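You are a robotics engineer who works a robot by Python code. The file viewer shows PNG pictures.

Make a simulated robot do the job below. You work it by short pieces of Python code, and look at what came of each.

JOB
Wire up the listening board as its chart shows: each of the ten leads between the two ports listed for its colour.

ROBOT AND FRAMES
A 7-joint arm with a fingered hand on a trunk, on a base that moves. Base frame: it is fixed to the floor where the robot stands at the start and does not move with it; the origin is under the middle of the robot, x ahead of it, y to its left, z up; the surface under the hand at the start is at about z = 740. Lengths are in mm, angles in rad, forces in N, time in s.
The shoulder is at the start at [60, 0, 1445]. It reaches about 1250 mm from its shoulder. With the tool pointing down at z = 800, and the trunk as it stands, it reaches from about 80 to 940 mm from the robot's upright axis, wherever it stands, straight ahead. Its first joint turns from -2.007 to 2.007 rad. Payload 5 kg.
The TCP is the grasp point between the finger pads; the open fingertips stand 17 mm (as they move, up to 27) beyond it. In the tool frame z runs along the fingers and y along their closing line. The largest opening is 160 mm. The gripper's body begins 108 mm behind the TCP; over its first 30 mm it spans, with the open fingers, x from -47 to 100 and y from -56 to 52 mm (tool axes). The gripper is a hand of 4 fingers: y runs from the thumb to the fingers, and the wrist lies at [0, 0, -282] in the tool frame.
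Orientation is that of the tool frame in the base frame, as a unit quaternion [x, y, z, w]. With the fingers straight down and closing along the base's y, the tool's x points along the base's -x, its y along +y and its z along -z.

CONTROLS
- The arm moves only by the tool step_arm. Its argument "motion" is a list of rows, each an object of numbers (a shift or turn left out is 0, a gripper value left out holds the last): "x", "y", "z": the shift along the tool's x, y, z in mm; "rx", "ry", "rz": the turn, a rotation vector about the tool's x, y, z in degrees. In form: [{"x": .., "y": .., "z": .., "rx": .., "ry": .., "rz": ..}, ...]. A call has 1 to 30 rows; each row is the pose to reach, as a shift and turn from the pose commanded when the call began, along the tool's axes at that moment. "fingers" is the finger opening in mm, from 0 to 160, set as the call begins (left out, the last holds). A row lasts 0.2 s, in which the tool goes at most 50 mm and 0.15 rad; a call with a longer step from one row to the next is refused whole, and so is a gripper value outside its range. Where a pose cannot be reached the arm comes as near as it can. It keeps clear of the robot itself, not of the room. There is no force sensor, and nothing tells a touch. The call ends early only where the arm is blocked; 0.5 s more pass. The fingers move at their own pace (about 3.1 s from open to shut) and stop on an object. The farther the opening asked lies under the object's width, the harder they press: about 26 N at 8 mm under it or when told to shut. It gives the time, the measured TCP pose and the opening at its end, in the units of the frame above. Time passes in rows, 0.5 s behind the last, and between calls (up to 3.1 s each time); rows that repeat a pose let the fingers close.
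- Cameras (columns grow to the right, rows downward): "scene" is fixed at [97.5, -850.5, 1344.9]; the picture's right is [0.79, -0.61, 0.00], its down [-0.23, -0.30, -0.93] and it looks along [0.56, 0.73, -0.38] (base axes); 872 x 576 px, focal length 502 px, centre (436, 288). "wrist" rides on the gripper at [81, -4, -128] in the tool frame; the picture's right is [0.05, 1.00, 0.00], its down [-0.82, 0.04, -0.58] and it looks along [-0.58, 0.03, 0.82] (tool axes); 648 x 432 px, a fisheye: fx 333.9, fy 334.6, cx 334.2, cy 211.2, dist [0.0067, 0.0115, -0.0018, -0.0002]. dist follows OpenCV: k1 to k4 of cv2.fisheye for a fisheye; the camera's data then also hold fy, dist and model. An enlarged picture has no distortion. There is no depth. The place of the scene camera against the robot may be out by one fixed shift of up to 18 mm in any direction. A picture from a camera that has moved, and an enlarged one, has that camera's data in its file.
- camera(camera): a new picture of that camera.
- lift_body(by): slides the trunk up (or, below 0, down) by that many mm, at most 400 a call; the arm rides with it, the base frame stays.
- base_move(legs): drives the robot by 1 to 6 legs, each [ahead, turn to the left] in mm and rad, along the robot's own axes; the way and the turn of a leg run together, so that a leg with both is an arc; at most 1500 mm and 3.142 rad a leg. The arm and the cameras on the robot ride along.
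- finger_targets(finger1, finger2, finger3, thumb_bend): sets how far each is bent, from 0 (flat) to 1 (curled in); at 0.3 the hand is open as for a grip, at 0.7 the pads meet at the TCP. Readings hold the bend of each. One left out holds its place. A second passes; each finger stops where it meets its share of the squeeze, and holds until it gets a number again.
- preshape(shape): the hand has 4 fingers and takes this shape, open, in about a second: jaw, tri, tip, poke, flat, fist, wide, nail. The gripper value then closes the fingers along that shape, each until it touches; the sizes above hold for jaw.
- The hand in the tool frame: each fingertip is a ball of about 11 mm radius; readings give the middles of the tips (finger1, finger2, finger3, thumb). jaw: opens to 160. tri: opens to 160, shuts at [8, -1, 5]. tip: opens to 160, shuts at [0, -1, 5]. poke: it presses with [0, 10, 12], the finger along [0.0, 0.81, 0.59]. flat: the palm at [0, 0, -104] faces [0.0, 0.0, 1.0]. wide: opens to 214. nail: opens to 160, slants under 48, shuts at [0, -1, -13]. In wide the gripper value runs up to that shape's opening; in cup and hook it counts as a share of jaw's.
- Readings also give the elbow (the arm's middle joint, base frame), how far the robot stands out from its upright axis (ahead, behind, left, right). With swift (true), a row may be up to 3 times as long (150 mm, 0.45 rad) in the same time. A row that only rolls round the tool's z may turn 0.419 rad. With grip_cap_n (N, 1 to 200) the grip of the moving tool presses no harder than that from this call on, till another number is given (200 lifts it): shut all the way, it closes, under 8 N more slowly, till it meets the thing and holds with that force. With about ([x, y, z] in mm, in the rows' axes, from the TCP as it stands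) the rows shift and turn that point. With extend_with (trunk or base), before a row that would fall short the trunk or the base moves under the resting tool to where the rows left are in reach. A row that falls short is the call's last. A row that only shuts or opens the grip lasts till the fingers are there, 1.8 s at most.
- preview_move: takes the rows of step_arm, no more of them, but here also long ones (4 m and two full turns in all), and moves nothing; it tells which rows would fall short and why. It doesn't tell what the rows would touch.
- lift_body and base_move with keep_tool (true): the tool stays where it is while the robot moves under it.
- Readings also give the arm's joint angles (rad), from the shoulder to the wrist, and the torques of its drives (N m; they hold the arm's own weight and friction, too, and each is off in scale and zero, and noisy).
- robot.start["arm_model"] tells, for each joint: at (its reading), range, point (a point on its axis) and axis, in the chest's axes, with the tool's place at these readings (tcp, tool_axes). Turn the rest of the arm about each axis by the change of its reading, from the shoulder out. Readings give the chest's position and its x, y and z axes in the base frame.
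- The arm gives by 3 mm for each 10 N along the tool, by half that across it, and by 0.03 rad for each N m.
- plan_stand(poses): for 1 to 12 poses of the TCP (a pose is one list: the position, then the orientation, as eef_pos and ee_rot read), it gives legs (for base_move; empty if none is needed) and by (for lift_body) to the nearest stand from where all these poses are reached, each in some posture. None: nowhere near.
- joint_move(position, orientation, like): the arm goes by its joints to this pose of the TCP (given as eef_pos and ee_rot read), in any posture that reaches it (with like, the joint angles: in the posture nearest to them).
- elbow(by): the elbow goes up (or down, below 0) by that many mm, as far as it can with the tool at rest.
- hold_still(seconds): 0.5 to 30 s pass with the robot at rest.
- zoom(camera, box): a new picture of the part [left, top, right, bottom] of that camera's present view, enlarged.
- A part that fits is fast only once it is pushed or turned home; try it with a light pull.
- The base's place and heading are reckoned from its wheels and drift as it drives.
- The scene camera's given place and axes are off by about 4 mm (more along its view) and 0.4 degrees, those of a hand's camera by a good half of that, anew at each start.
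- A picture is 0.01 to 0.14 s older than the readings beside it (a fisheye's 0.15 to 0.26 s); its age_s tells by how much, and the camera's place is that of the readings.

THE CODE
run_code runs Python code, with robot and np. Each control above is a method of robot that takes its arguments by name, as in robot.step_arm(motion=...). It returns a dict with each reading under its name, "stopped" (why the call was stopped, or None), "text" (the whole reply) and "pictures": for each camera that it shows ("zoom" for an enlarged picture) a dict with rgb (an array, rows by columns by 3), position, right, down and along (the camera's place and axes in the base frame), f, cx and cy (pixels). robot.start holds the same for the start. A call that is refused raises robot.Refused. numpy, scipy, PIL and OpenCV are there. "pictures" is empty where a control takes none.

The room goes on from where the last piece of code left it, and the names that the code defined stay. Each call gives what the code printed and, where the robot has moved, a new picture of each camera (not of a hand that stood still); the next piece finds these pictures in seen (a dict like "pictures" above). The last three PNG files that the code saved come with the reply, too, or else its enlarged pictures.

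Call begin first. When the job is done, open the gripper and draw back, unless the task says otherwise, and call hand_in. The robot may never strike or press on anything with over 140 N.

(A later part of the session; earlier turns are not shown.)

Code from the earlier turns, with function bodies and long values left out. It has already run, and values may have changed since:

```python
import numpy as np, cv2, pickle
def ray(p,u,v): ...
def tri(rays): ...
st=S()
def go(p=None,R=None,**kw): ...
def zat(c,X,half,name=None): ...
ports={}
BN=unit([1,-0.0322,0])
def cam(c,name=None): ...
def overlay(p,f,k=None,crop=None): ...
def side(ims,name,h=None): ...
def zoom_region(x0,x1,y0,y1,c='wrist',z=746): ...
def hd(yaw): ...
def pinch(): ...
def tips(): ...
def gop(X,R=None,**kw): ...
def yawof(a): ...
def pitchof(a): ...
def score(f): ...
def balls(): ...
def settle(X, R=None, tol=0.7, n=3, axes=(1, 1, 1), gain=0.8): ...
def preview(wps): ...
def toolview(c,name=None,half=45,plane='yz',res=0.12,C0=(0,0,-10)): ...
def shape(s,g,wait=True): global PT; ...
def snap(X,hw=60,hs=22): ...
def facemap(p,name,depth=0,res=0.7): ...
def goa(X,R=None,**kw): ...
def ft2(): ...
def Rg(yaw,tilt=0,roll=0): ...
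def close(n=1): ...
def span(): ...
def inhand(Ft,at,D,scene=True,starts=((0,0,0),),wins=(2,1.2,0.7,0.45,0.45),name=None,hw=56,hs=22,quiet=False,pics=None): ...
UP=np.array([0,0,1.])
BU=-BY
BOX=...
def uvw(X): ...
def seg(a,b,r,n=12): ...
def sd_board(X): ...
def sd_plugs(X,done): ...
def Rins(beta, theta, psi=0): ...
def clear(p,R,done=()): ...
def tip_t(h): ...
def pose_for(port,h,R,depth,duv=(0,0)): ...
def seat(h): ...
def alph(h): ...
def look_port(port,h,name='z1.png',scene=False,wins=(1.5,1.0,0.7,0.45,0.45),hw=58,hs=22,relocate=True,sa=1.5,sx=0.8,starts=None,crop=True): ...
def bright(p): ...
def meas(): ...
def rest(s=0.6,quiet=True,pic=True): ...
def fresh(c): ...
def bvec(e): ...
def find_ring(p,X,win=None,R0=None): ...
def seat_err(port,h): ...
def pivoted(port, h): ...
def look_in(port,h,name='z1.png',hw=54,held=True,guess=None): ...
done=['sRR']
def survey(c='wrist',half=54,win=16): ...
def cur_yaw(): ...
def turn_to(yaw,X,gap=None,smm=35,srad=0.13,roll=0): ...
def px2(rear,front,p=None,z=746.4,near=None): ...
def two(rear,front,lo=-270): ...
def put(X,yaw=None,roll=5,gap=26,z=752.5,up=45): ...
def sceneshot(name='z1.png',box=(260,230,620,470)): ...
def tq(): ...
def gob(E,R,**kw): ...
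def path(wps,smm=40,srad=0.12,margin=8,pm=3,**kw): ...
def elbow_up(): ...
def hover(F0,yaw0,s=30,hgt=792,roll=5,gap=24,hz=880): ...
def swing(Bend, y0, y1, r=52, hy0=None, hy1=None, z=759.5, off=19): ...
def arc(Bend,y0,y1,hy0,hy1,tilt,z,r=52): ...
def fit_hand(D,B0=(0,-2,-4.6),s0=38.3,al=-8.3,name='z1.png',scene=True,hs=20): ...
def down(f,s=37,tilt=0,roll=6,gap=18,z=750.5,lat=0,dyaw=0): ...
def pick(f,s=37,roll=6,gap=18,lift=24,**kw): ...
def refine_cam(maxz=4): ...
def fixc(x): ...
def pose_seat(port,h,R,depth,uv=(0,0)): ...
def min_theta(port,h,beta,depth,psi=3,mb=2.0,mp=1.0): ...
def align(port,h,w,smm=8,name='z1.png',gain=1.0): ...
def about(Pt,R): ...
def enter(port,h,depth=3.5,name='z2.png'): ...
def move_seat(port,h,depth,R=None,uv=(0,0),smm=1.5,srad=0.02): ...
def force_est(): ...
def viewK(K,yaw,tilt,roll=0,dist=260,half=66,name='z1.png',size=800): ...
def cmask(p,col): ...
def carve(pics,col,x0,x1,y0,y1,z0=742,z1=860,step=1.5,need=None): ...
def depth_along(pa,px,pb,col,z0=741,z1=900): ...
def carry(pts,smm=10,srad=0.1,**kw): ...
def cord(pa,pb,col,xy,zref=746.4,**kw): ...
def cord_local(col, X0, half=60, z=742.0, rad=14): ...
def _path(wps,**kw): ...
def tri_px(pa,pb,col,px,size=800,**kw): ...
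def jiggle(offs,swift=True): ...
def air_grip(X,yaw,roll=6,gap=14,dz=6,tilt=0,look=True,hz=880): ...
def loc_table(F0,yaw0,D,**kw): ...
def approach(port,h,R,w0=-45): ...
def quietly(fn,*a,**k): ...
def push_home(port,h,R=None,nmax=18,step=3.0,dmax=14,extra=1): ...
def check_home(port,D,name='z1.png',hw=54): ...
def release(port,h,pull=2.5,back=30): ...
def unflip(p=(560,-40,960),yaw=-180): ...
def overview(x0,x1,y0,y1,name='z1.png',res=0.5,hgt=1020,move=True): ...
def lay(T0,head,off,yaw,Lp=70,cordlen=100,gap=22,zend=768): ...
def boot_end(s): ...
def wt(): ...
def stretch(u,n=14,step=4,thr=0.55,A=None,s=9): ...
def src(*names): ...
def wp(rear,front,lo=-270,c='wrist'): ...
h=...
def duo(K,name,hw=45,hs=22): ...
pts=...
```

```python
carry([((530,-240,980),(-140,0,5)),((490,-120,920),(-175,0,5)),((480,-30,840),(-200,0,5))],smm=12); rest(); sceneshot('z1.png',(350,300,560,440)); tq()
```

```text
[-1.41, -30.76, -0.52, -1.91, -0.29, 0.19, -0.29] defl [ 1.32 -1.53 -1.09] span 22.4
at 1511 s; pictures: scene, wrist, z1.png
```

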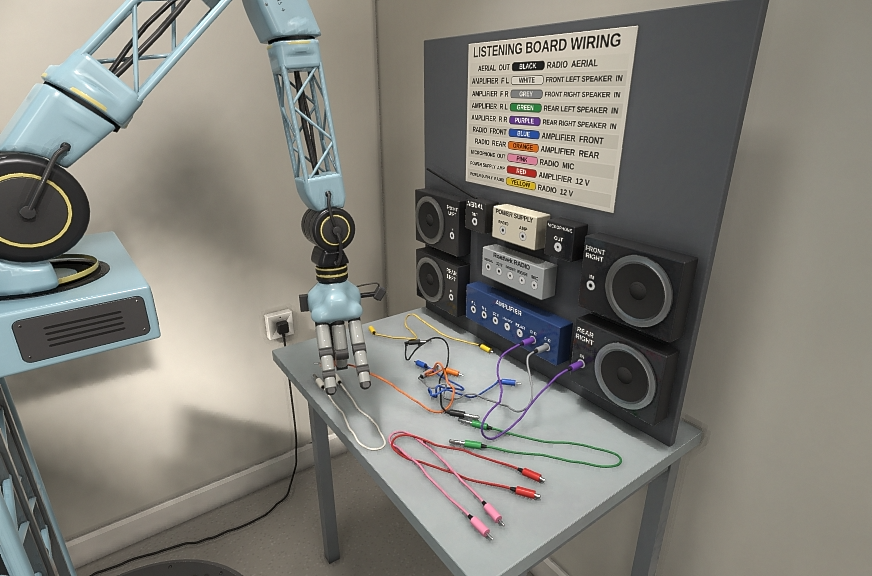

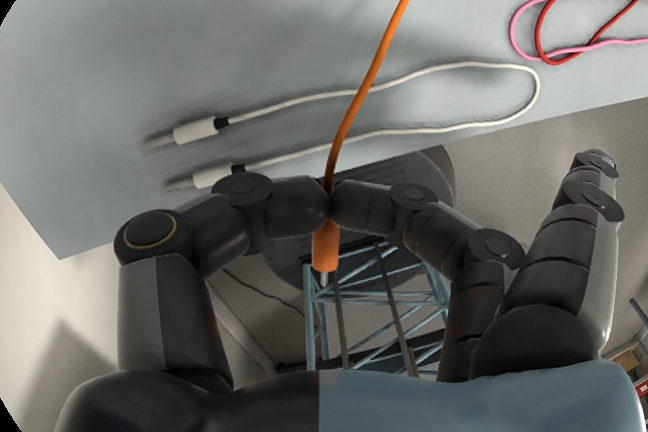

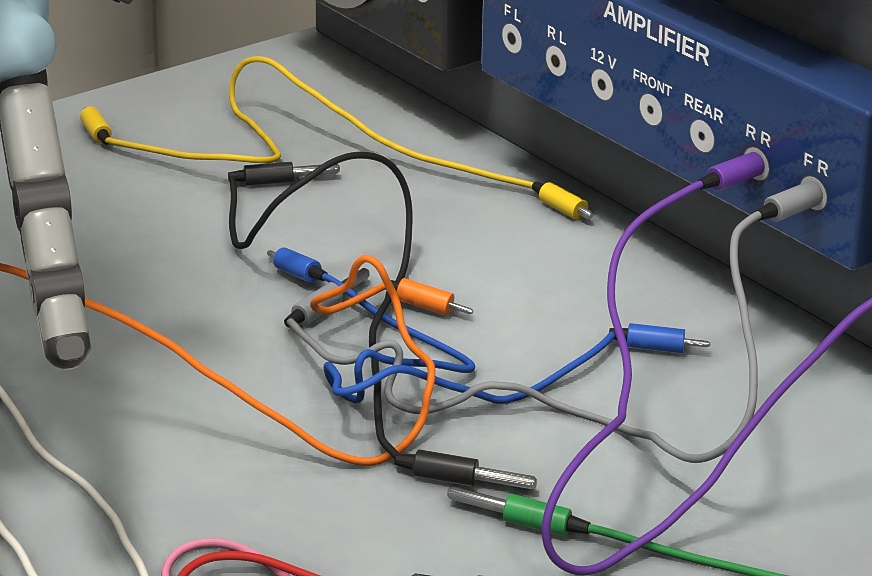

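```python
carry([((545,5,800),(-238,0,5))],smm=12)
put((548,10),yaw=-240)
z=overview(520,820,-300,80,res=0.4,hgt=960)
sceneshot('z2.png',(350,310,560,450))
```

```text
at 1523 s; pictures: scene, wrist, z1.png, z2.png
```

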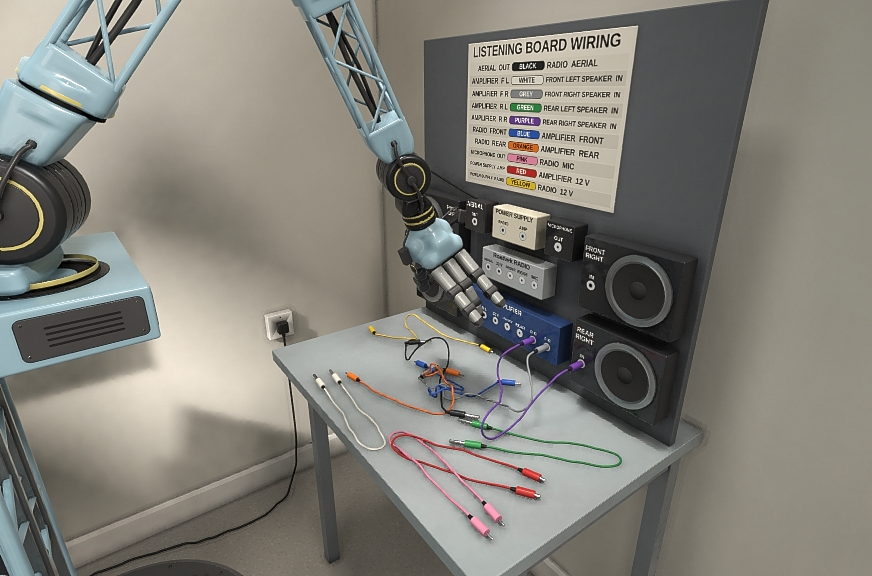

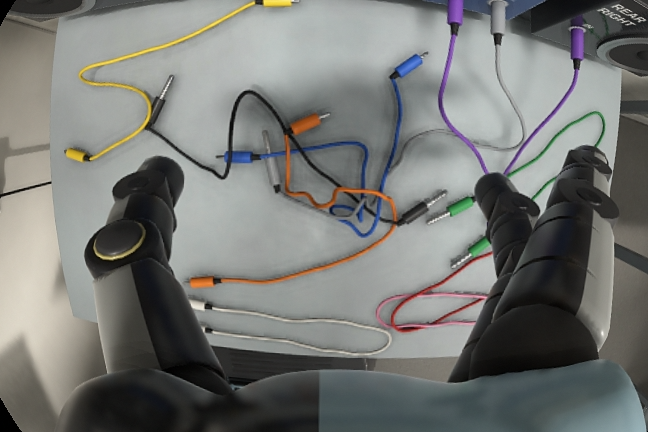

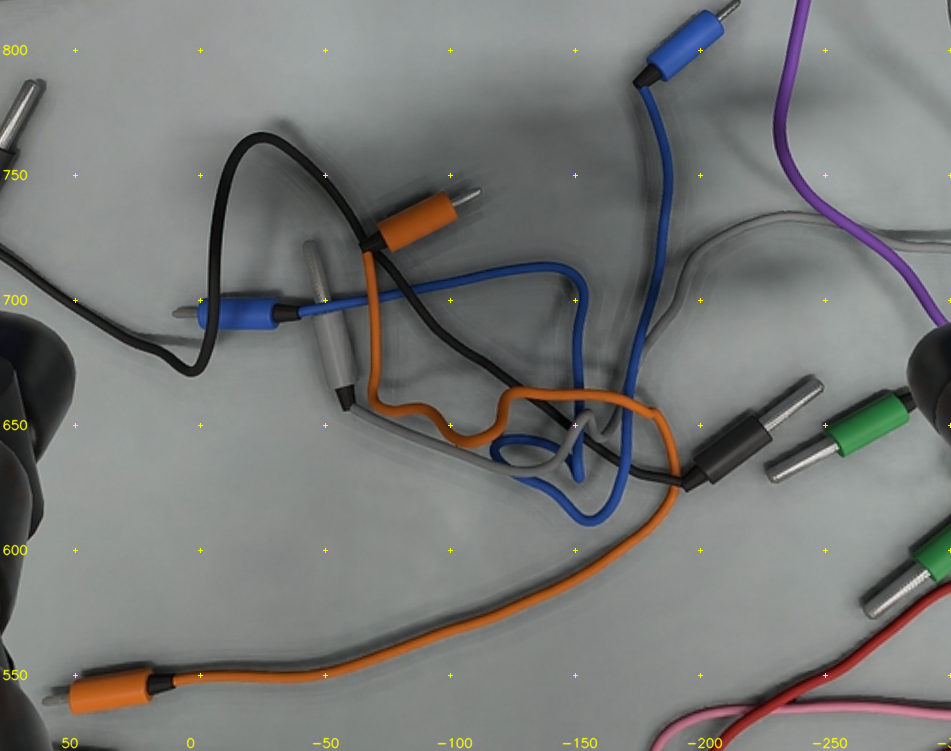

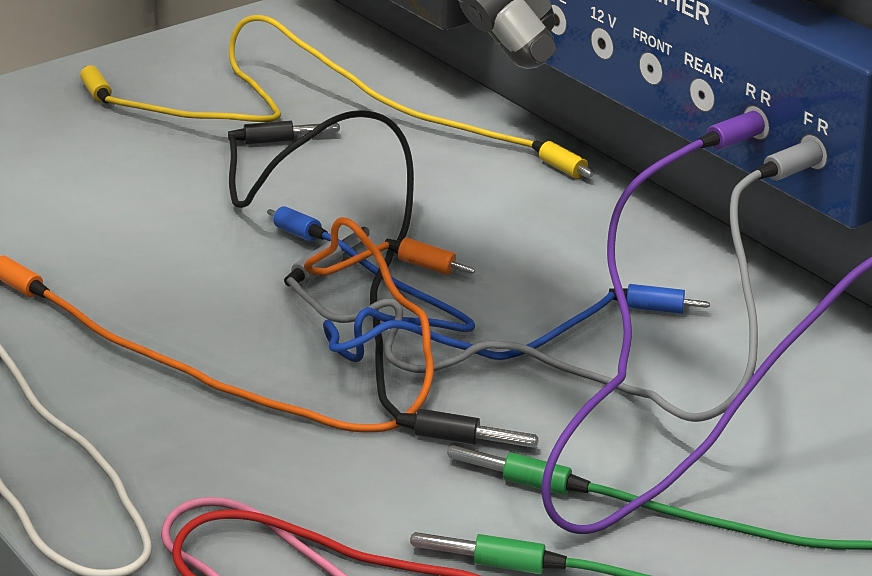

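```python
a1=duo([632,-185,748],'z1.png',32,14)
a2=duo([660,-150,760],'z2.png',45,20)
```

```text
at 1523 s; pictures: z1.png, z2.png
```

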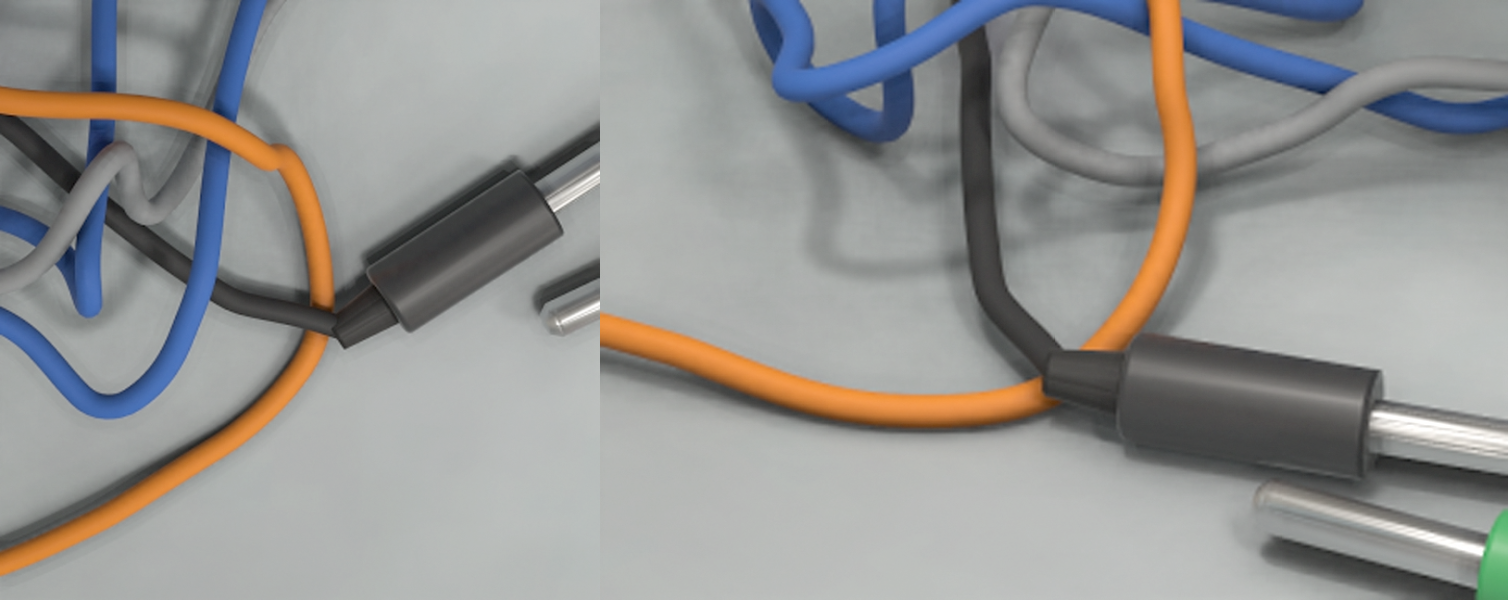

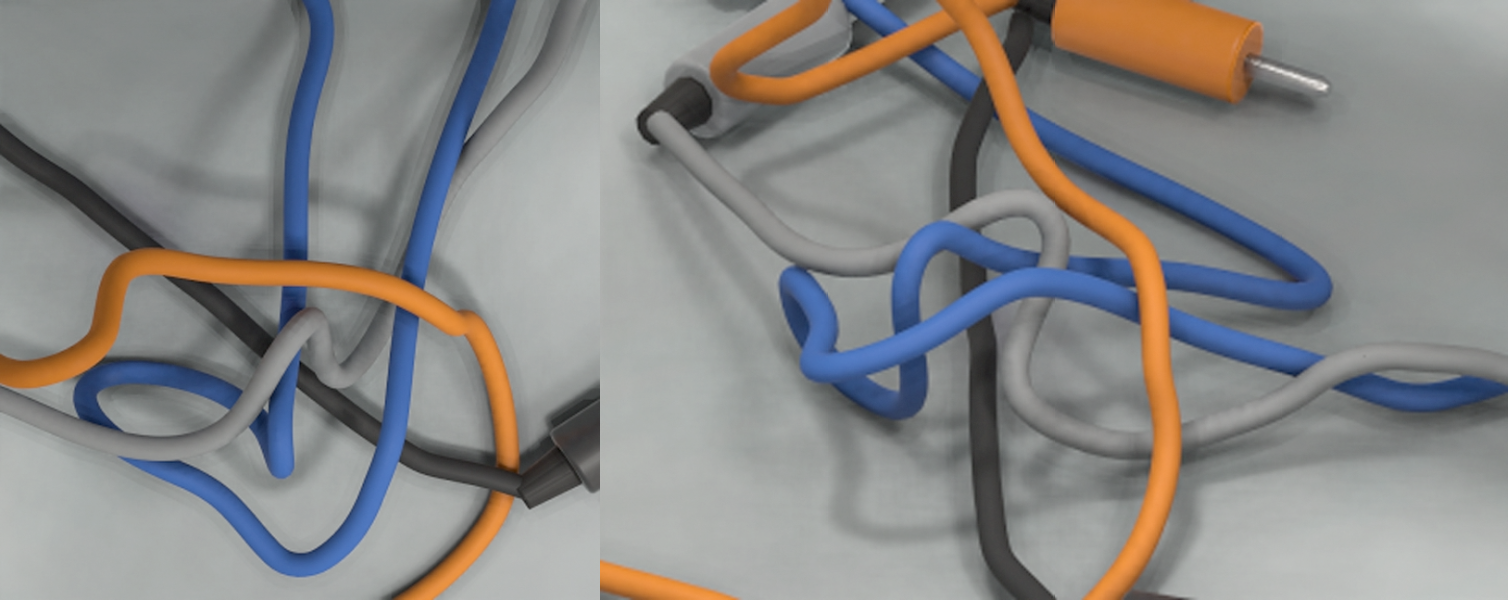

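```python
pa=zoom_region(620,800,-140,40); cam('scene'); pb=zat('scene',[720,-50,770],45)
cord(pa,pb,'black',[(690,-95),(735,-60),(750,-48),(762,-35),(765,-22),(740,-8),(700,-5)])
side([bright(pa)['rgb'],bright(pb)['rgb']],'z1.png',h=600)
```

```text
(690, -95) [[689.6, -94.9, 742.5], [690.3, -95.1, 750.0], [698.9, -98.2, 840.5], [703.5, -99.9, 889.0]]
(735, -60) [[734.9, -60.5, 750.0], [733.4, -66.6, 796.0], [731.0, -76.8, 872.5], [730.4, -79.1, 890.5]]
(750, -48) [[749.0, -50.4, 760.5], [741.2, -67.9, 865.5], [739.8, -70.9, 884.0]]
(762, -35) [[761.2, -36.5, 754.0], [749.8, -57.9, 859.0], [747.7, -61.9, 878.5]]
(765, -22) [[761.0, -30.3, 781.0], [752.0, -48.8, 858.0]]
(740, -8) [[737.2, -25.1, 807.5], [734.5, -41.3, 865.5]]
(700, -5) [[703.9, -22.0, 805.5], [708.9, -43.4, 880.0]]
at 1523 s; pictures: z1.png
```

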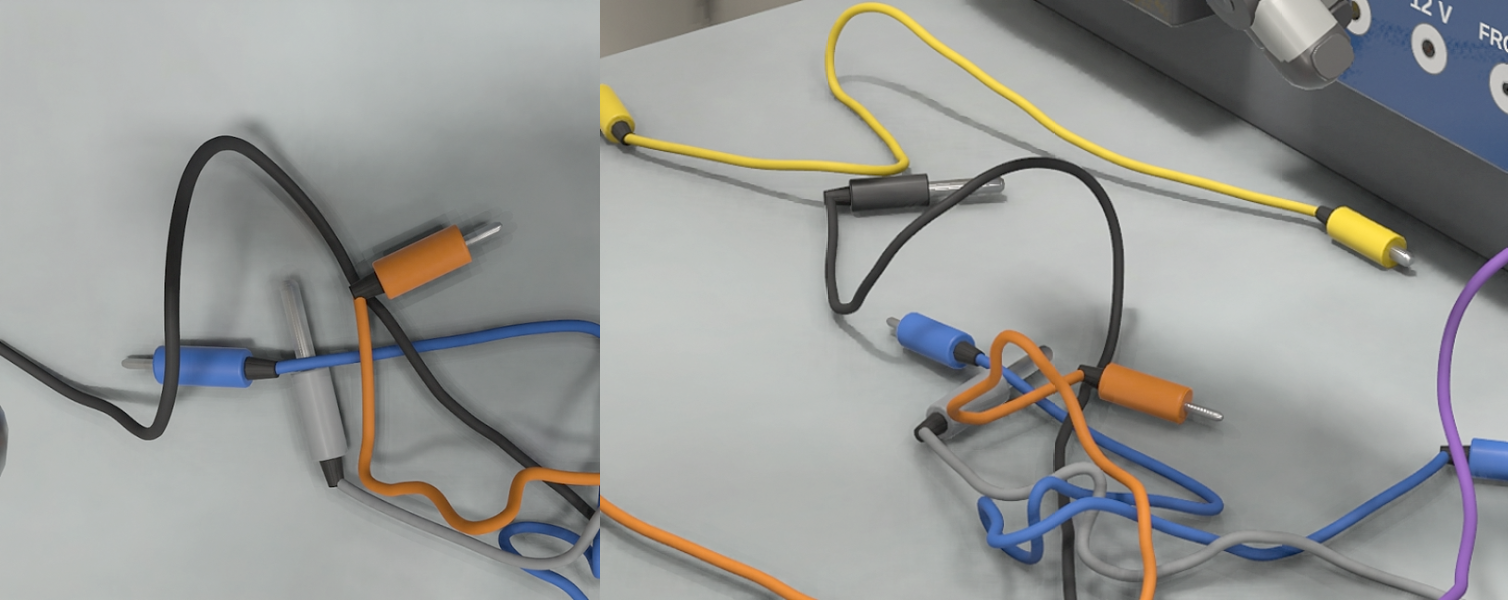

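```python
cord(pa,pb,'black',[(730,-7),(720,-6)],z1=840)
air_grip((724,-24,809),-180,gap=18)
```

```text
(730, -7) [[728.9, -24.9, 810.0]]
(720, -6) [[720.7, -24.3, 810.5]]
q [-0.089, 0.857, -0.11, 1.782, -0.045, 0.511, 1.628]
at [-0.71 -0.64  4.16]
at 1530 s; pictures: scene, wrist, z1.png
```

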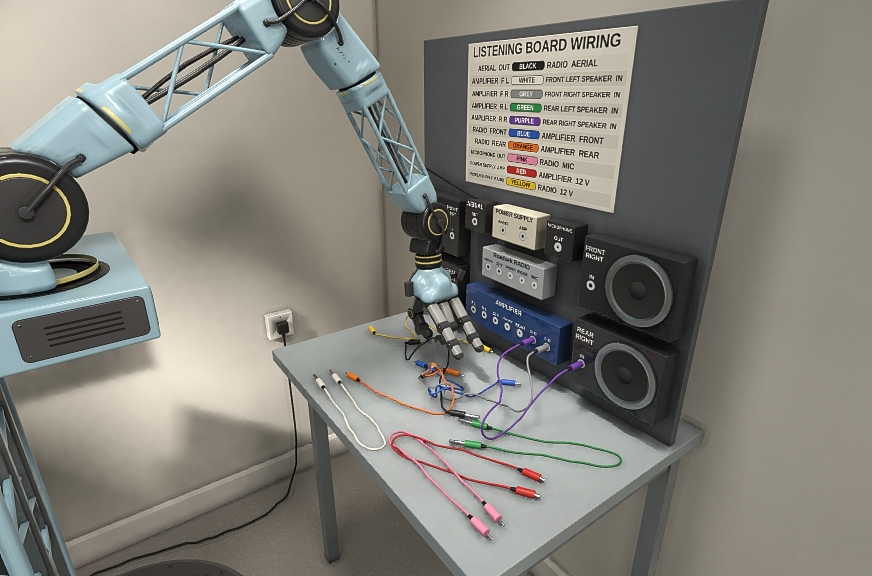

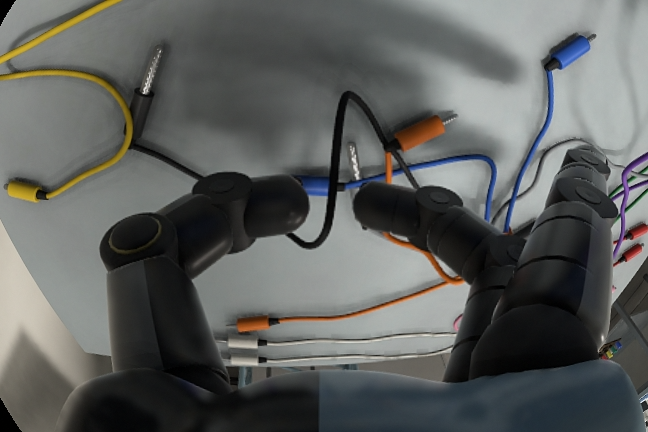

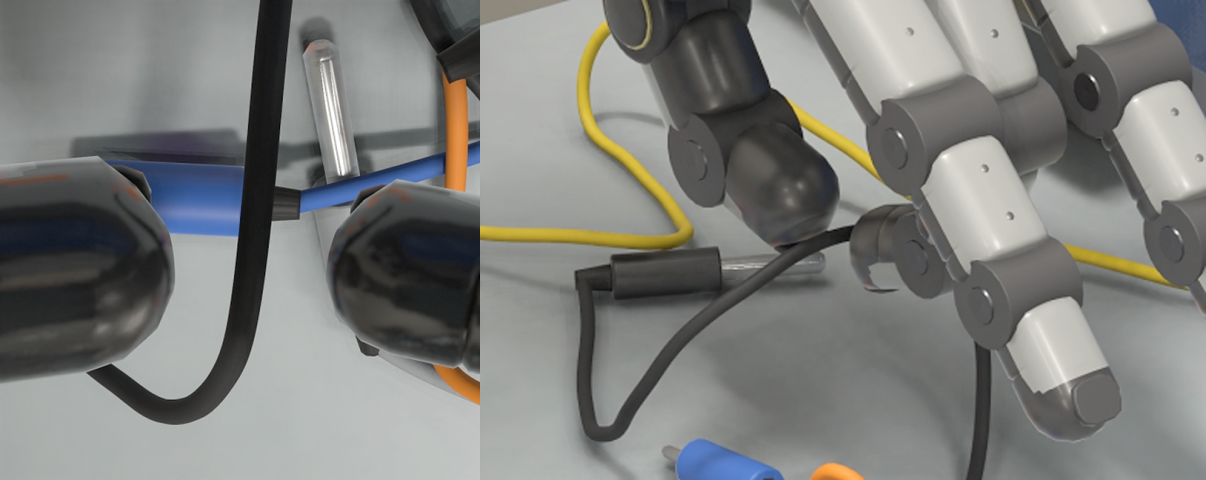

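```python
close(2)
carry([((735,10,865),(-180,0,5)),((738,25,890),(-180,0,5))],smm=8); rest(); sceneshot('z1.png',(350,310,560,450)); print(span())
```

```text
closed gap 0.0 span 16.1 [ -0.1   5.6 -11.4] [ -0.1 -10.5 -14.6]
16.1
at 1537 s; pictures: scene, wrist, z1.png
```

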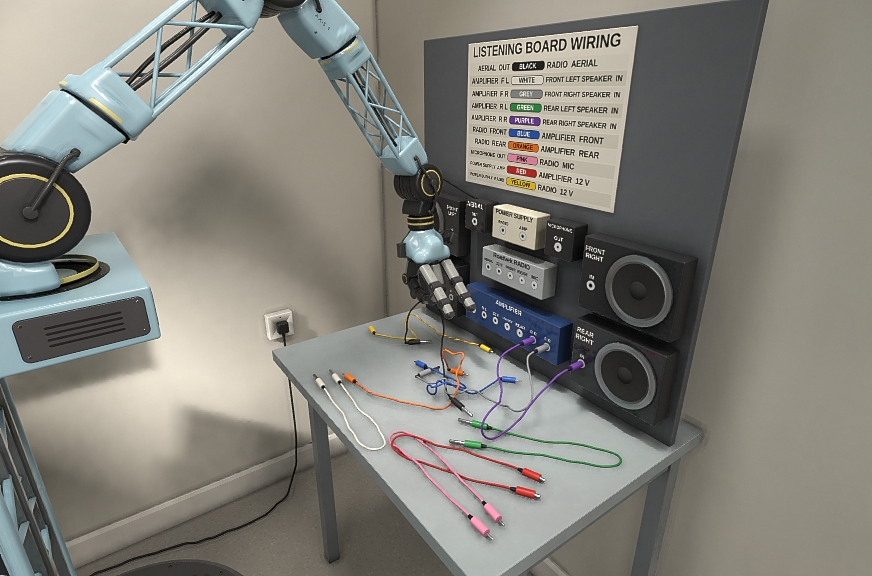

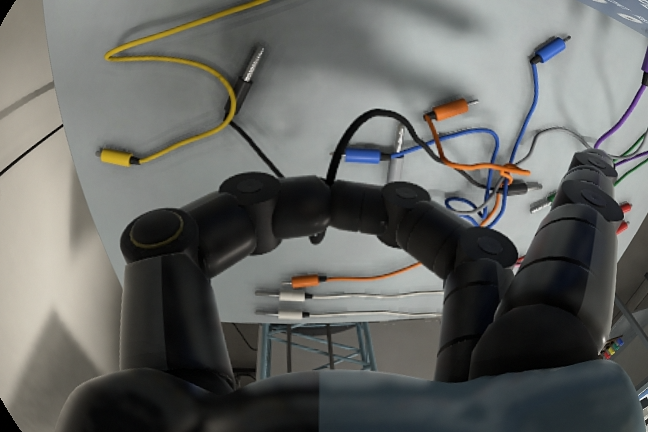

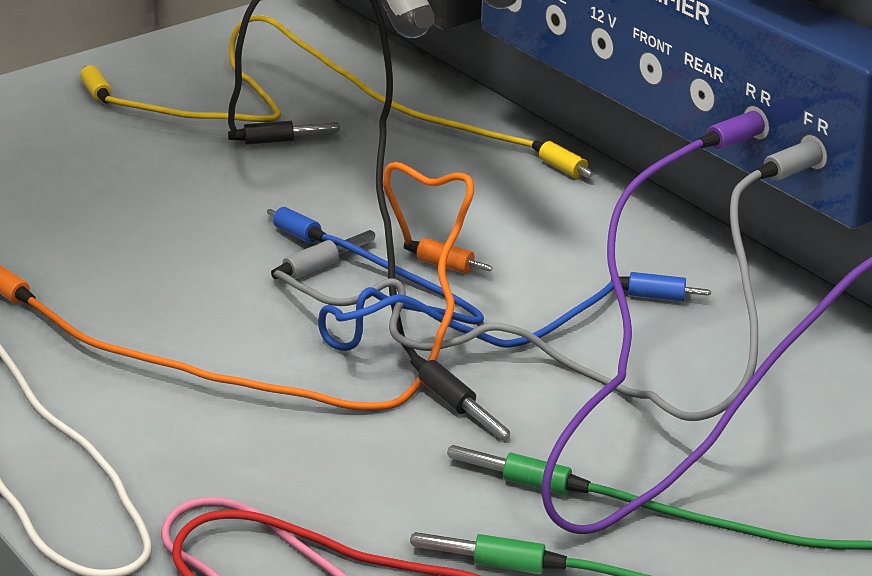

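```python
carry([((742,75,920),(-180,0,5))],smm=6); rest(); sceneshot('z1.png',(350,310,560,450)); print(span())
```

```text
16.1
at 1542 s; pictures: scene, wrist, z1.png
```

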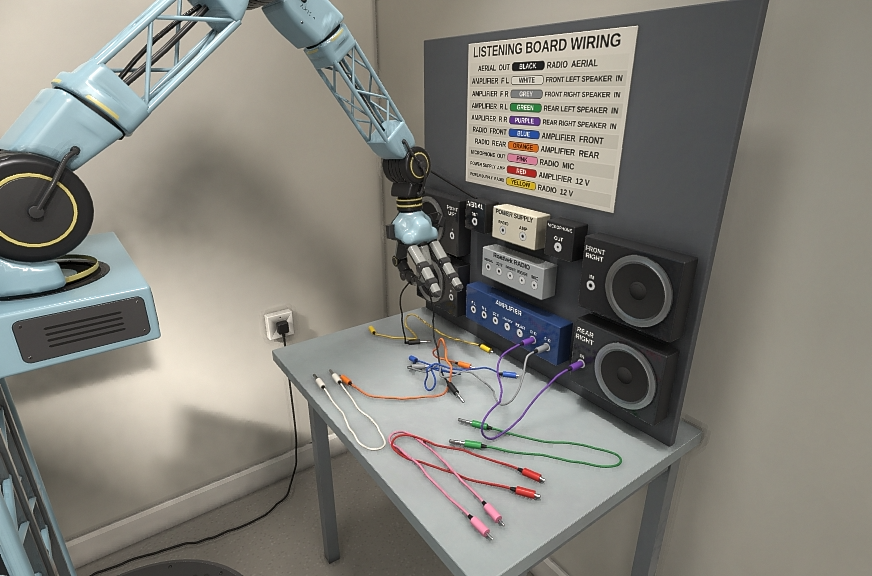

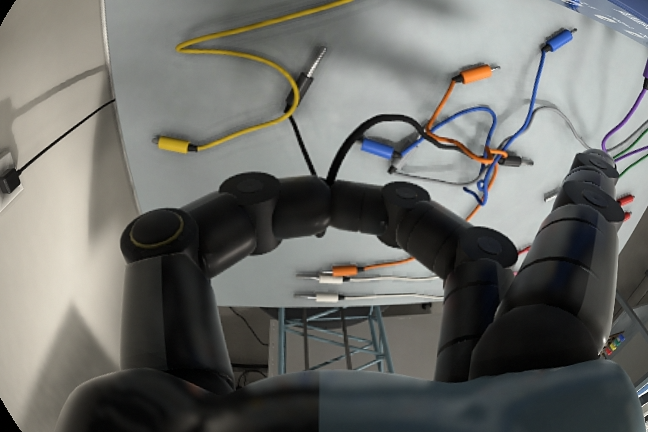

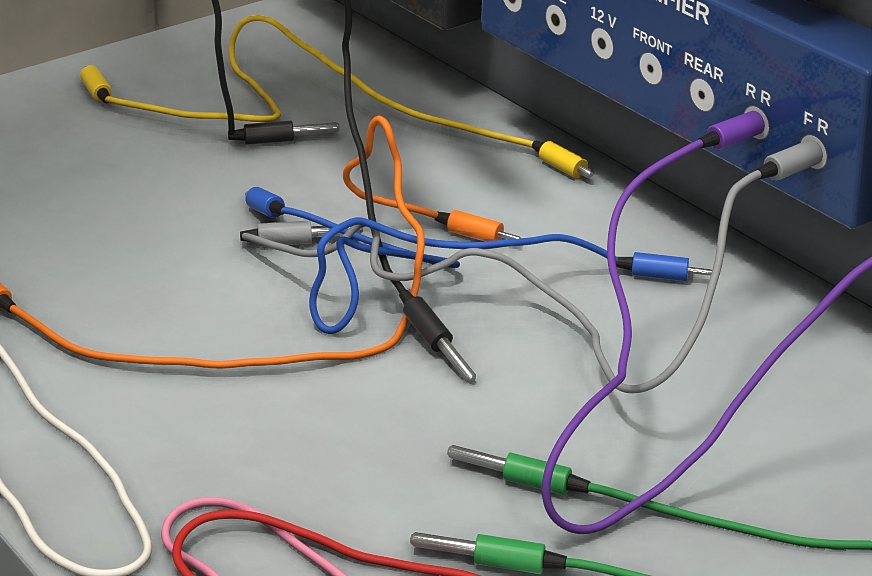

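```python
carry([((725,30,990),(-180,0,5)),((715,0,1030),(-180,0,5))],smm=8); rest(); sceneshot('z1.png',(350,280,560,420)); print(span())
```

```text
16.1
at 1547 s; pictures: scene, wrist, z1.png
```

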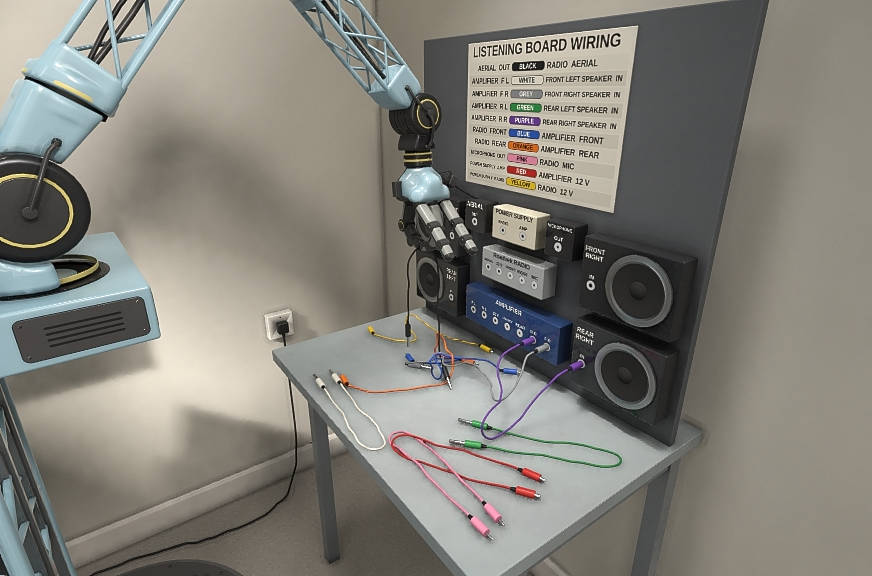

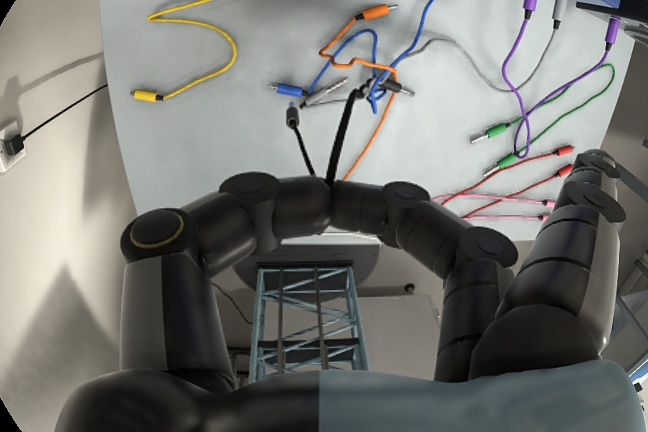

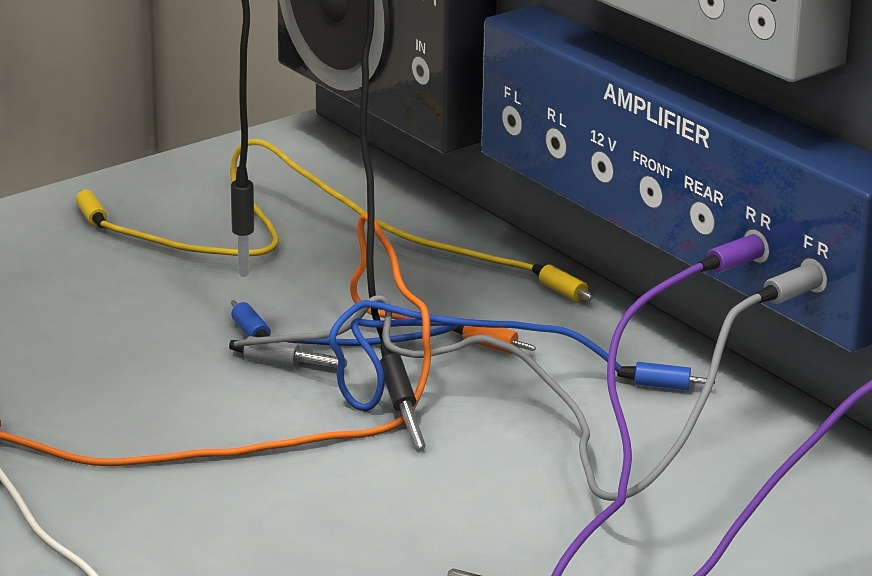

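```python
carry([((712,0,1095),(-180,0,5))],smm=6); rest(); sceneshot('z1.png',(370,280,550,400)); print(span())
```

```text
16.1
at 1554 s; pictures: scene, wrist, z1.png
```

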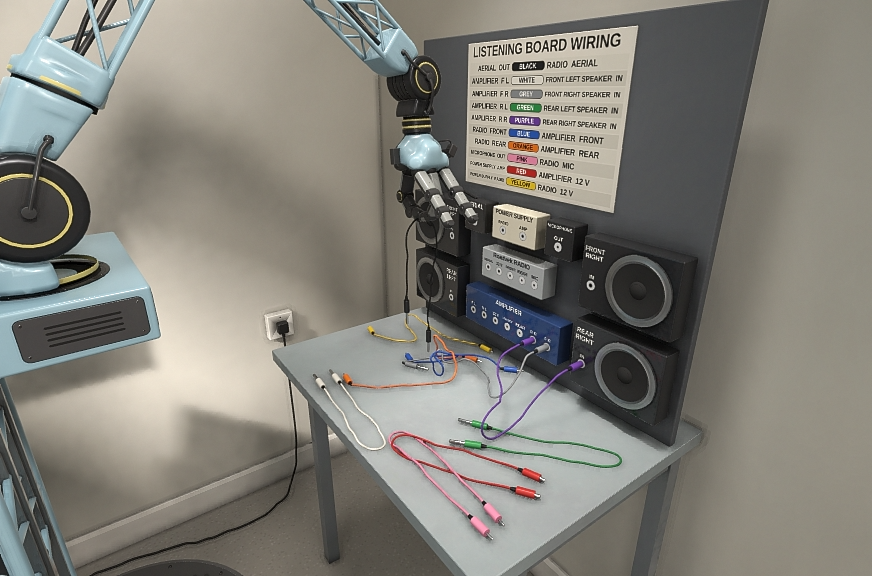

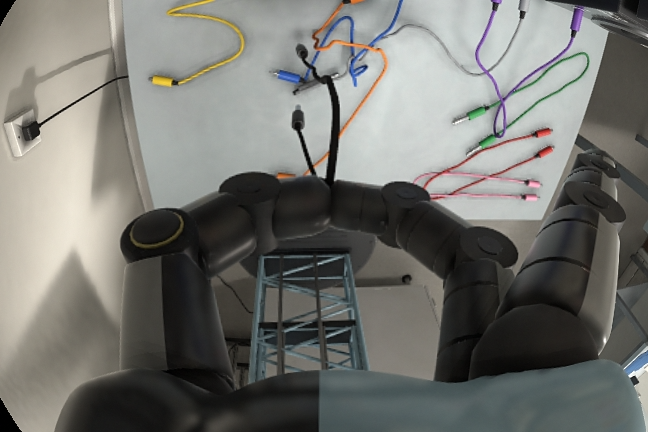

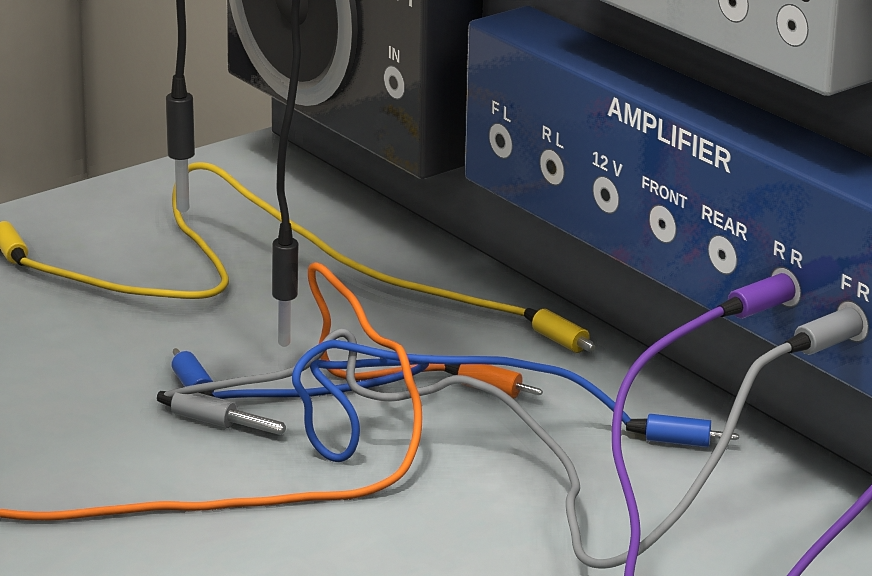

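```python
carry([((680,60,1130),(-170,0,5)),((660,90,1130),(-122,0,0)),((672,85,1090),(-122,0,0))],smm=12,srad=0.06); rest(2.0)
sceneshot('z1.png',(330,230,510,400)); print(span(),pinch())
```

```text
16.1 [ 671.44   84.35 1088.27]
at 1563 s; pictures: scene, wrist, z1.png
```

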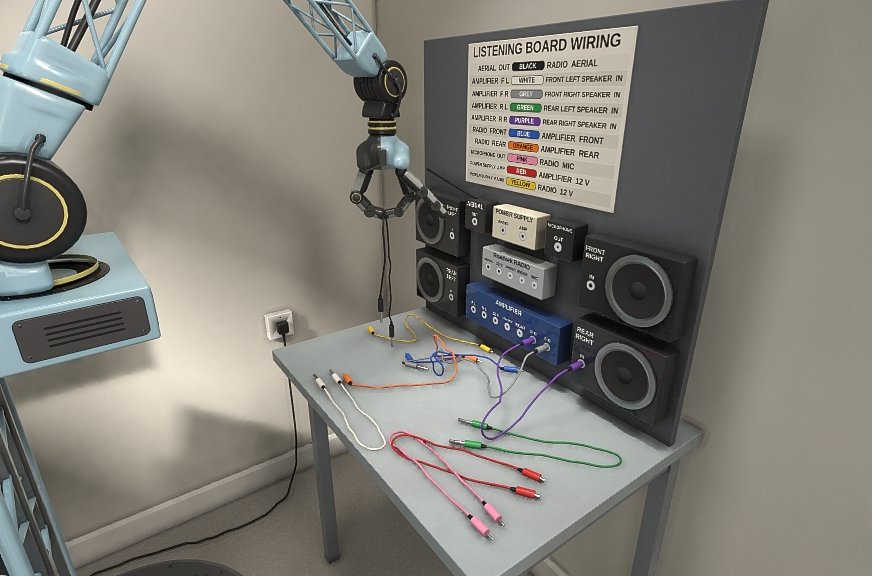

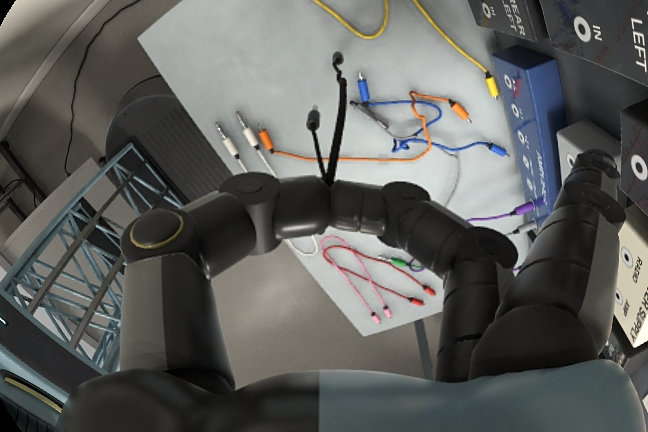

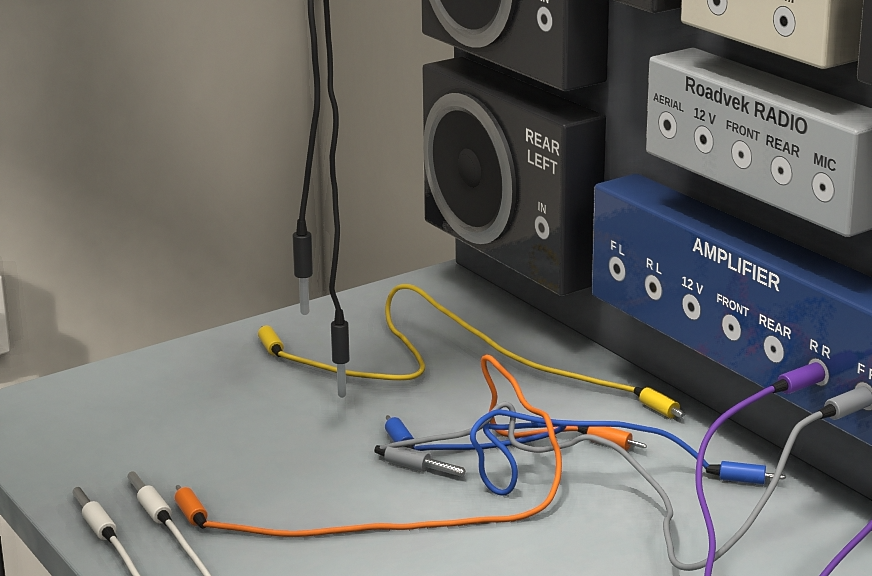

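```python
sc,wr=seen['scene'],seen['wrist']
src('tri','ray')
for a,b in [((392,347),(338,53)),((381,322),(315,106))]:
    print(tri([ray(sc,*a),ray(wr,*b)]))
```

```text
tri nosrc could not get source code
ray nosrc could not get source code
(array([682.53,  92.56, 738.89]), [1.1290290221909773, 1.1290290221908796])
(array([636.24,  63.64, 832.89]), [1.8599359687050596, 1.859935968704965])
at 1563 s; pictures: none, as the robot has not moved
```

```python
u=hd(147); P0=np.array([704,66,0.]); r=(-122,0,0)
carry([(P0+[0,0,1102],r)],smm=10); rest(1.5,pic=False)
pts=[(P0+u*d+[0,0,z],r) for d,z in [(10,1085),(60,1062),(112,1000),(197,980),(268,935),(318,870),(338,800),(335,760)]]
carry(pts,smm=14); rest(); sceneshot('z1.png',(250,280,480,420))
```

```text
Traceback (most recent call last):
  File "code214", line 2, in <module>
    carry([(P0+[0,0,1102],r)],smm=10); rest(1.5,pic=False)
    ~~~~~^^^^^^^^^^^^^^^^^^^^^^^^^^^^
  File "code125", line 3, in carry
    return path([(np.array(x,float)-Rg(*r)@PT,Rg(*r)) for x,r in pts],smm=smm,srad=srad,quiet=True,**kw)
  File "code74", line 8, in path
    if (c[0]<margin and c[0]<c0[0]-0.3) or (c[1]<pm and c[1]<c0[1]-0.3): raise RuntimeError('clearance %s at %s'%(c,q))
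                                                                         ^^^^^^^^^^^^^^^^^^^^^^^^^^^^^^^^^^^^^^^^^^^^^^
RuntimeError: clearance (np.float64(-70.63962362419974), np.float64(308.5883965265834), np.float64(342.0), array([ 30., 125., -15.])) at [ 680.42   79.99 1081.  ]
at 1563 s; pictures: none, as the robot has not moved
```

```python
print(clear(st.p,st.R,done), st.p, st.p+st.R@np.array([30,125,-15.]))
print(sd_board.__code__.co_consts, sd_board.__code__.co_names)
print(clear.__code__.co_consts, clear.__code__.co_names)
for x in (700,740,780,800,820): print(x,[np.round(sd_board(np.array([[x,y,1096.]])),0) for y in (100,40,0,-40)])
```

```text
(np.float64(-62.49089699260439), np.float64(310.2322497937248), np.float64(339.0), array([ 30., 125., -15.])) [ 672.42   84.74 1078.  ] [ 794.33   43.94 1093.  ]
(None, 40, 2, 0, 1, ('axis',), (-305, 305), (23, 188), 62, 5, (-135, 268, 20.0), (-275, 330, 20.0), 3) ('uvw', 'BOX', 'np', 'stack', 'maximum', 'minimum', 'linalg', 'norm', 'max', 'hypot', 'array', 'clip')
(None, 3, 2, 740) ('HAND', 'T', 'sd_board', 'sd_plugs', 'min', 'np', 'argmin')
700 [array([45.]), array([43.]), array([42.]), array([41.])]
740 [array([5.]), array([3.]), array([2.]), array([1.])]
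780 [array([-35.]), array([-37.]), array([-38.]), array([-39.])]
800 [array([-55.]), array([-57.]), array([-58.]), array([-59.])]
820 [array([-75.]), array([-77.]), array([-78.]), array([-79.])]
at 1563 s; pictures: none, as the robot has not moved
```

```python
import types, dis
mine={'X','F0','y0','f','g','h','port','beta','r','z','a1','a2','C','pts','pa','pb','sc','wr','a','b','u','P0','Lp','n','f_','x','wp','duo','src'}
def gl(co):
    s={i.argval for i in dis.get_instructions(co) if i.opname=='LOAD_GLOBAL'}
    for c in co.co_consts:
        if isinstance(c,types.CodeType): s|=gl(c)
    return s
ALLG=set()
for k,v in list(globals().items()):
    if isinstance(v,types.FunctionType) and v.__globals__ is globals():
        s=gl(v.__code__); ALLG|=s
        if s&mine: print(k,s&mine)
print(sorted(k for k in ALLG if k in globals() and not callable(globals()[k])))
dis.dis(uvw); print(BN,BU,UP); print(BOX)
print({k:np.round(v,1).tolist() for k,v in ports.items()})
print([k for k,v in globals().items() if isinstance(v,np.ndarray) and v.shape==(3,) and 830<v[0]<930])
```

```text
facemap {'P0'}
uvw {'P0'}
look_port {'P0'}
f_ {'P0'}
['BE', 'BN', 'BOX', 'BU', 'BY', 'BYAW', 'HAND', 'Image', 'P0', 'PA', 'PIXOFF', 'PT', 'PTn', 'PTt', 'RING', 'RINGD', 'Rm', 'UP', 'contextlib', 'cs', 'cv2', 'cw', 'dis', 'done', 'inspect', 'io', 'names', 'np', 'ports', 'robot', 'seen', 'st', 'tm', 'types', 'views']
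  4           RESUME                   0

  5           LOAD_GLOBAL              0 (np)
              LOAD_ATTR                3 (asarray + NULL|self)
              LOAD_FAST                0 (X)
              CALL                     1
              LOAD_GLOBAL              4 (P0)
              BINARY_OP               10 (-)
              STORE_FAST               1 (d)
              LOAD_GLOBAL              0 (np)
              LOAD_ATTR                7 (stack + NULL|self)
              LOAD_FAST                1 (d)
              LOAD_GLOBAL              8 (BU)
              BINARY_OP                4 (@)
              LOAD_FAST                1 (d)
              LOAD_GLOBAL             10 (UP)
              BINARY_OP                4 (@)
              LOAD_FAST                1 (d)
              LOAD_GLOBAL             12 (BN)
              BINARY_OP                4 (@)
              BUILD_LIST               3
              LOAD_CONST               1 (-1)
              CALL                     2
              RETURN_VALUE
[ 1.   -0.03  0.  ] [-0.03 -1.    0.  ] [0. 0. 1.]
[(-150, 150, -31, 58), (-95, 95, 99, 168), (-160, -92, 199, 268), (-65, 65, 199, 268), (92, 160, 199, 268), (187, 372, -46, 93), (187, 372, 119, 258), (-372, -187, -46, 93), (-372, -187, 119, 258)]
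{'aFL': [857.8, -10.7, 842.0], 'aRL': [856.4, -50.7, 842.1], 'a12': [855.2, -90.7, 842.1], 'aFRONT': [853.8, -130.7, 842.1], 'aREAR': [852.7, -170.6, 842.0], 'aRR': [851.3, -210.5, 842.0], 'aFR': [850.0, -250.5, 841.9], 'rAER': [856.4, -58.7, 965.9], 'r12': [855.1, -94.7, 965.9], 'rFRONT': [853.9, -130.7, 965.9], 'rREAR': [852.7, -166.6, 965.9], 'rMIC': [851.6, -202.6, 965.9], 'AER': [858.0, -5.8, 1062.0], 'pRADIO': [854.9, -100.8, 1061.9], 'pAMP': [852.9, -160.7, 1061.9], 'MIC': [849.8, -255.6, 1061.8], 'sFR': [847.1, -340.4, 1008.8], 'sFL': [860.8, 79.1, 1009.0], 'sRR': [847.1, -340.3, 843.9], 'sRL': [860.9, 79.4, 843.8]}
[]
at 1563 s; pictures: none, as the robot has not moved
```

```python
P0=np.mean([ports[k] for k in ['aFL','aRL','a12','aFRONT','aREAR','aRR','aFR']],0); P0_SAVE=P0.copy()
print(P0,{k:np.round(uvw(v),1).tolist() for k,v in ports.items() if k in('aFL','aFR','rAER','MIC','sFL','sRR')})
print([min_theta('aRR',h,-30,d,mp=-99) for d in (0,8,30)])
print(clear(st.p,st.R,done))
uu=hd(147); Q0=np.array([704,66,0.]); rr=(-122,0,0)
carry([(Q0+[0,0,1102],rr)],smm=10); rest(1.5,pic=False)
pts=[(Q0+uu*d+[0,0,z],rr) for d,z in [(10,1085),(60,1062),(112,1000),(197,980),(268,935),(318,870),(338,800),(335,760)]]
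carry(pts,smm=14); rest(); sceneshot('z1.png',(250,280,480,420))
```

```text
[ 853.91 -130.61  842.02] {'aFL': [-120.0, 0.0, 0.1], 'aFR': [119.9, -0.1, 0.0], 'rAER': [-71.9, 123.9, 0.1], 'MIC': [125.1, 219.8, -0.1], 'sFL': [-209.8, 167.0, 0.1], 'sRR': [209.8, 1.9, -0.0]}
[(np.float64(0.0), array([ 3.7, 13.7, 35.7])), (np.float64(3.0), array([ 2.2,  7.7, 35.6])), (np.float64(13.0), array([ 3.1, -0.8, 29.9]))]
(np.float64(54.86005452516683), np.float64(310.23224979372475), np.float64(339.0), array([ 30., 125., -15.]))
at 1575 s; pictures: scene, wrist, z1.png
```

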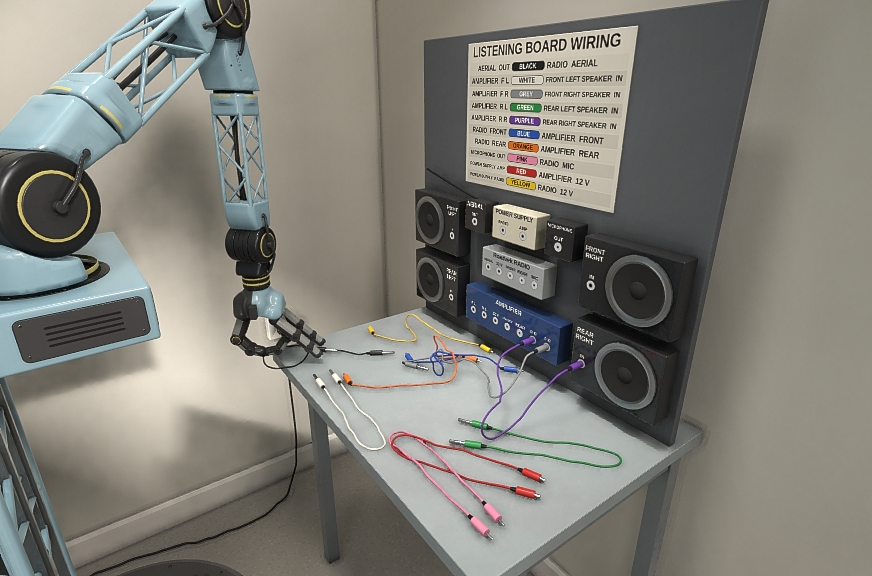

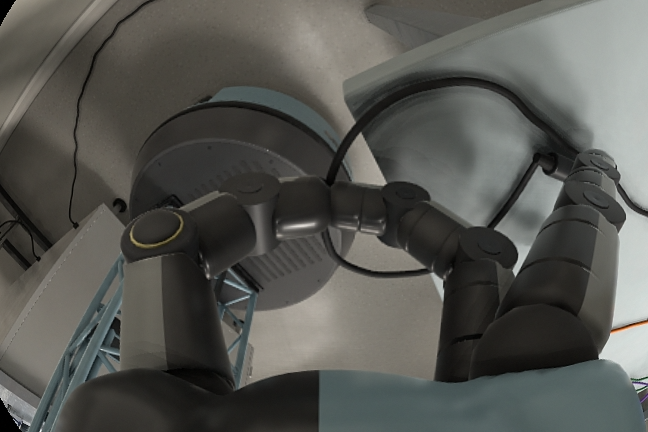

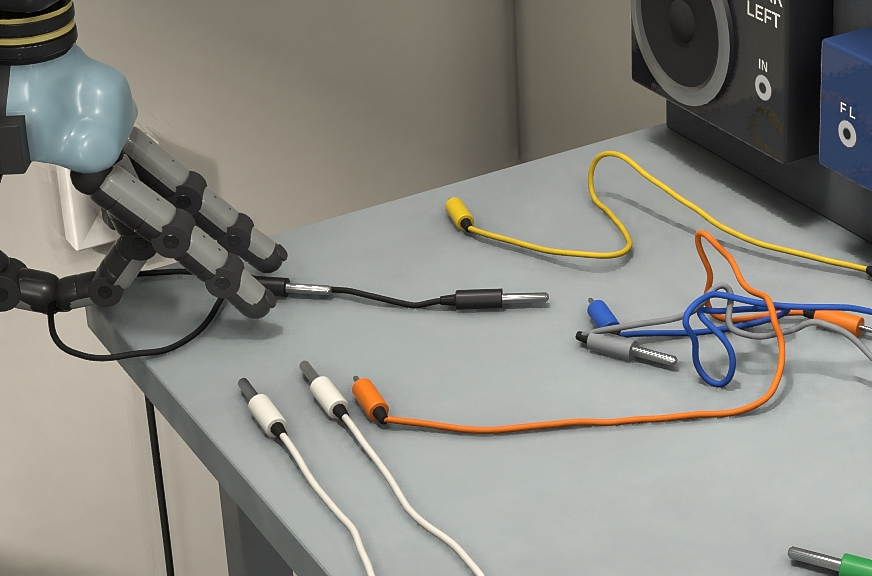

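```python
carry([((462,222,760),rr)],smm=8)
go(fingers=26,quiet=True); go(st.p+[0,0,60],smm=15,quiet=True); rest()
z=overview(430,880,-260,280,res=0.55,hgt=1020)
sceneshot('z2.png',(260,290,560,450))
```

```text
at 1586 s; pictures: scene, wrist, z1.png, z2.png
```

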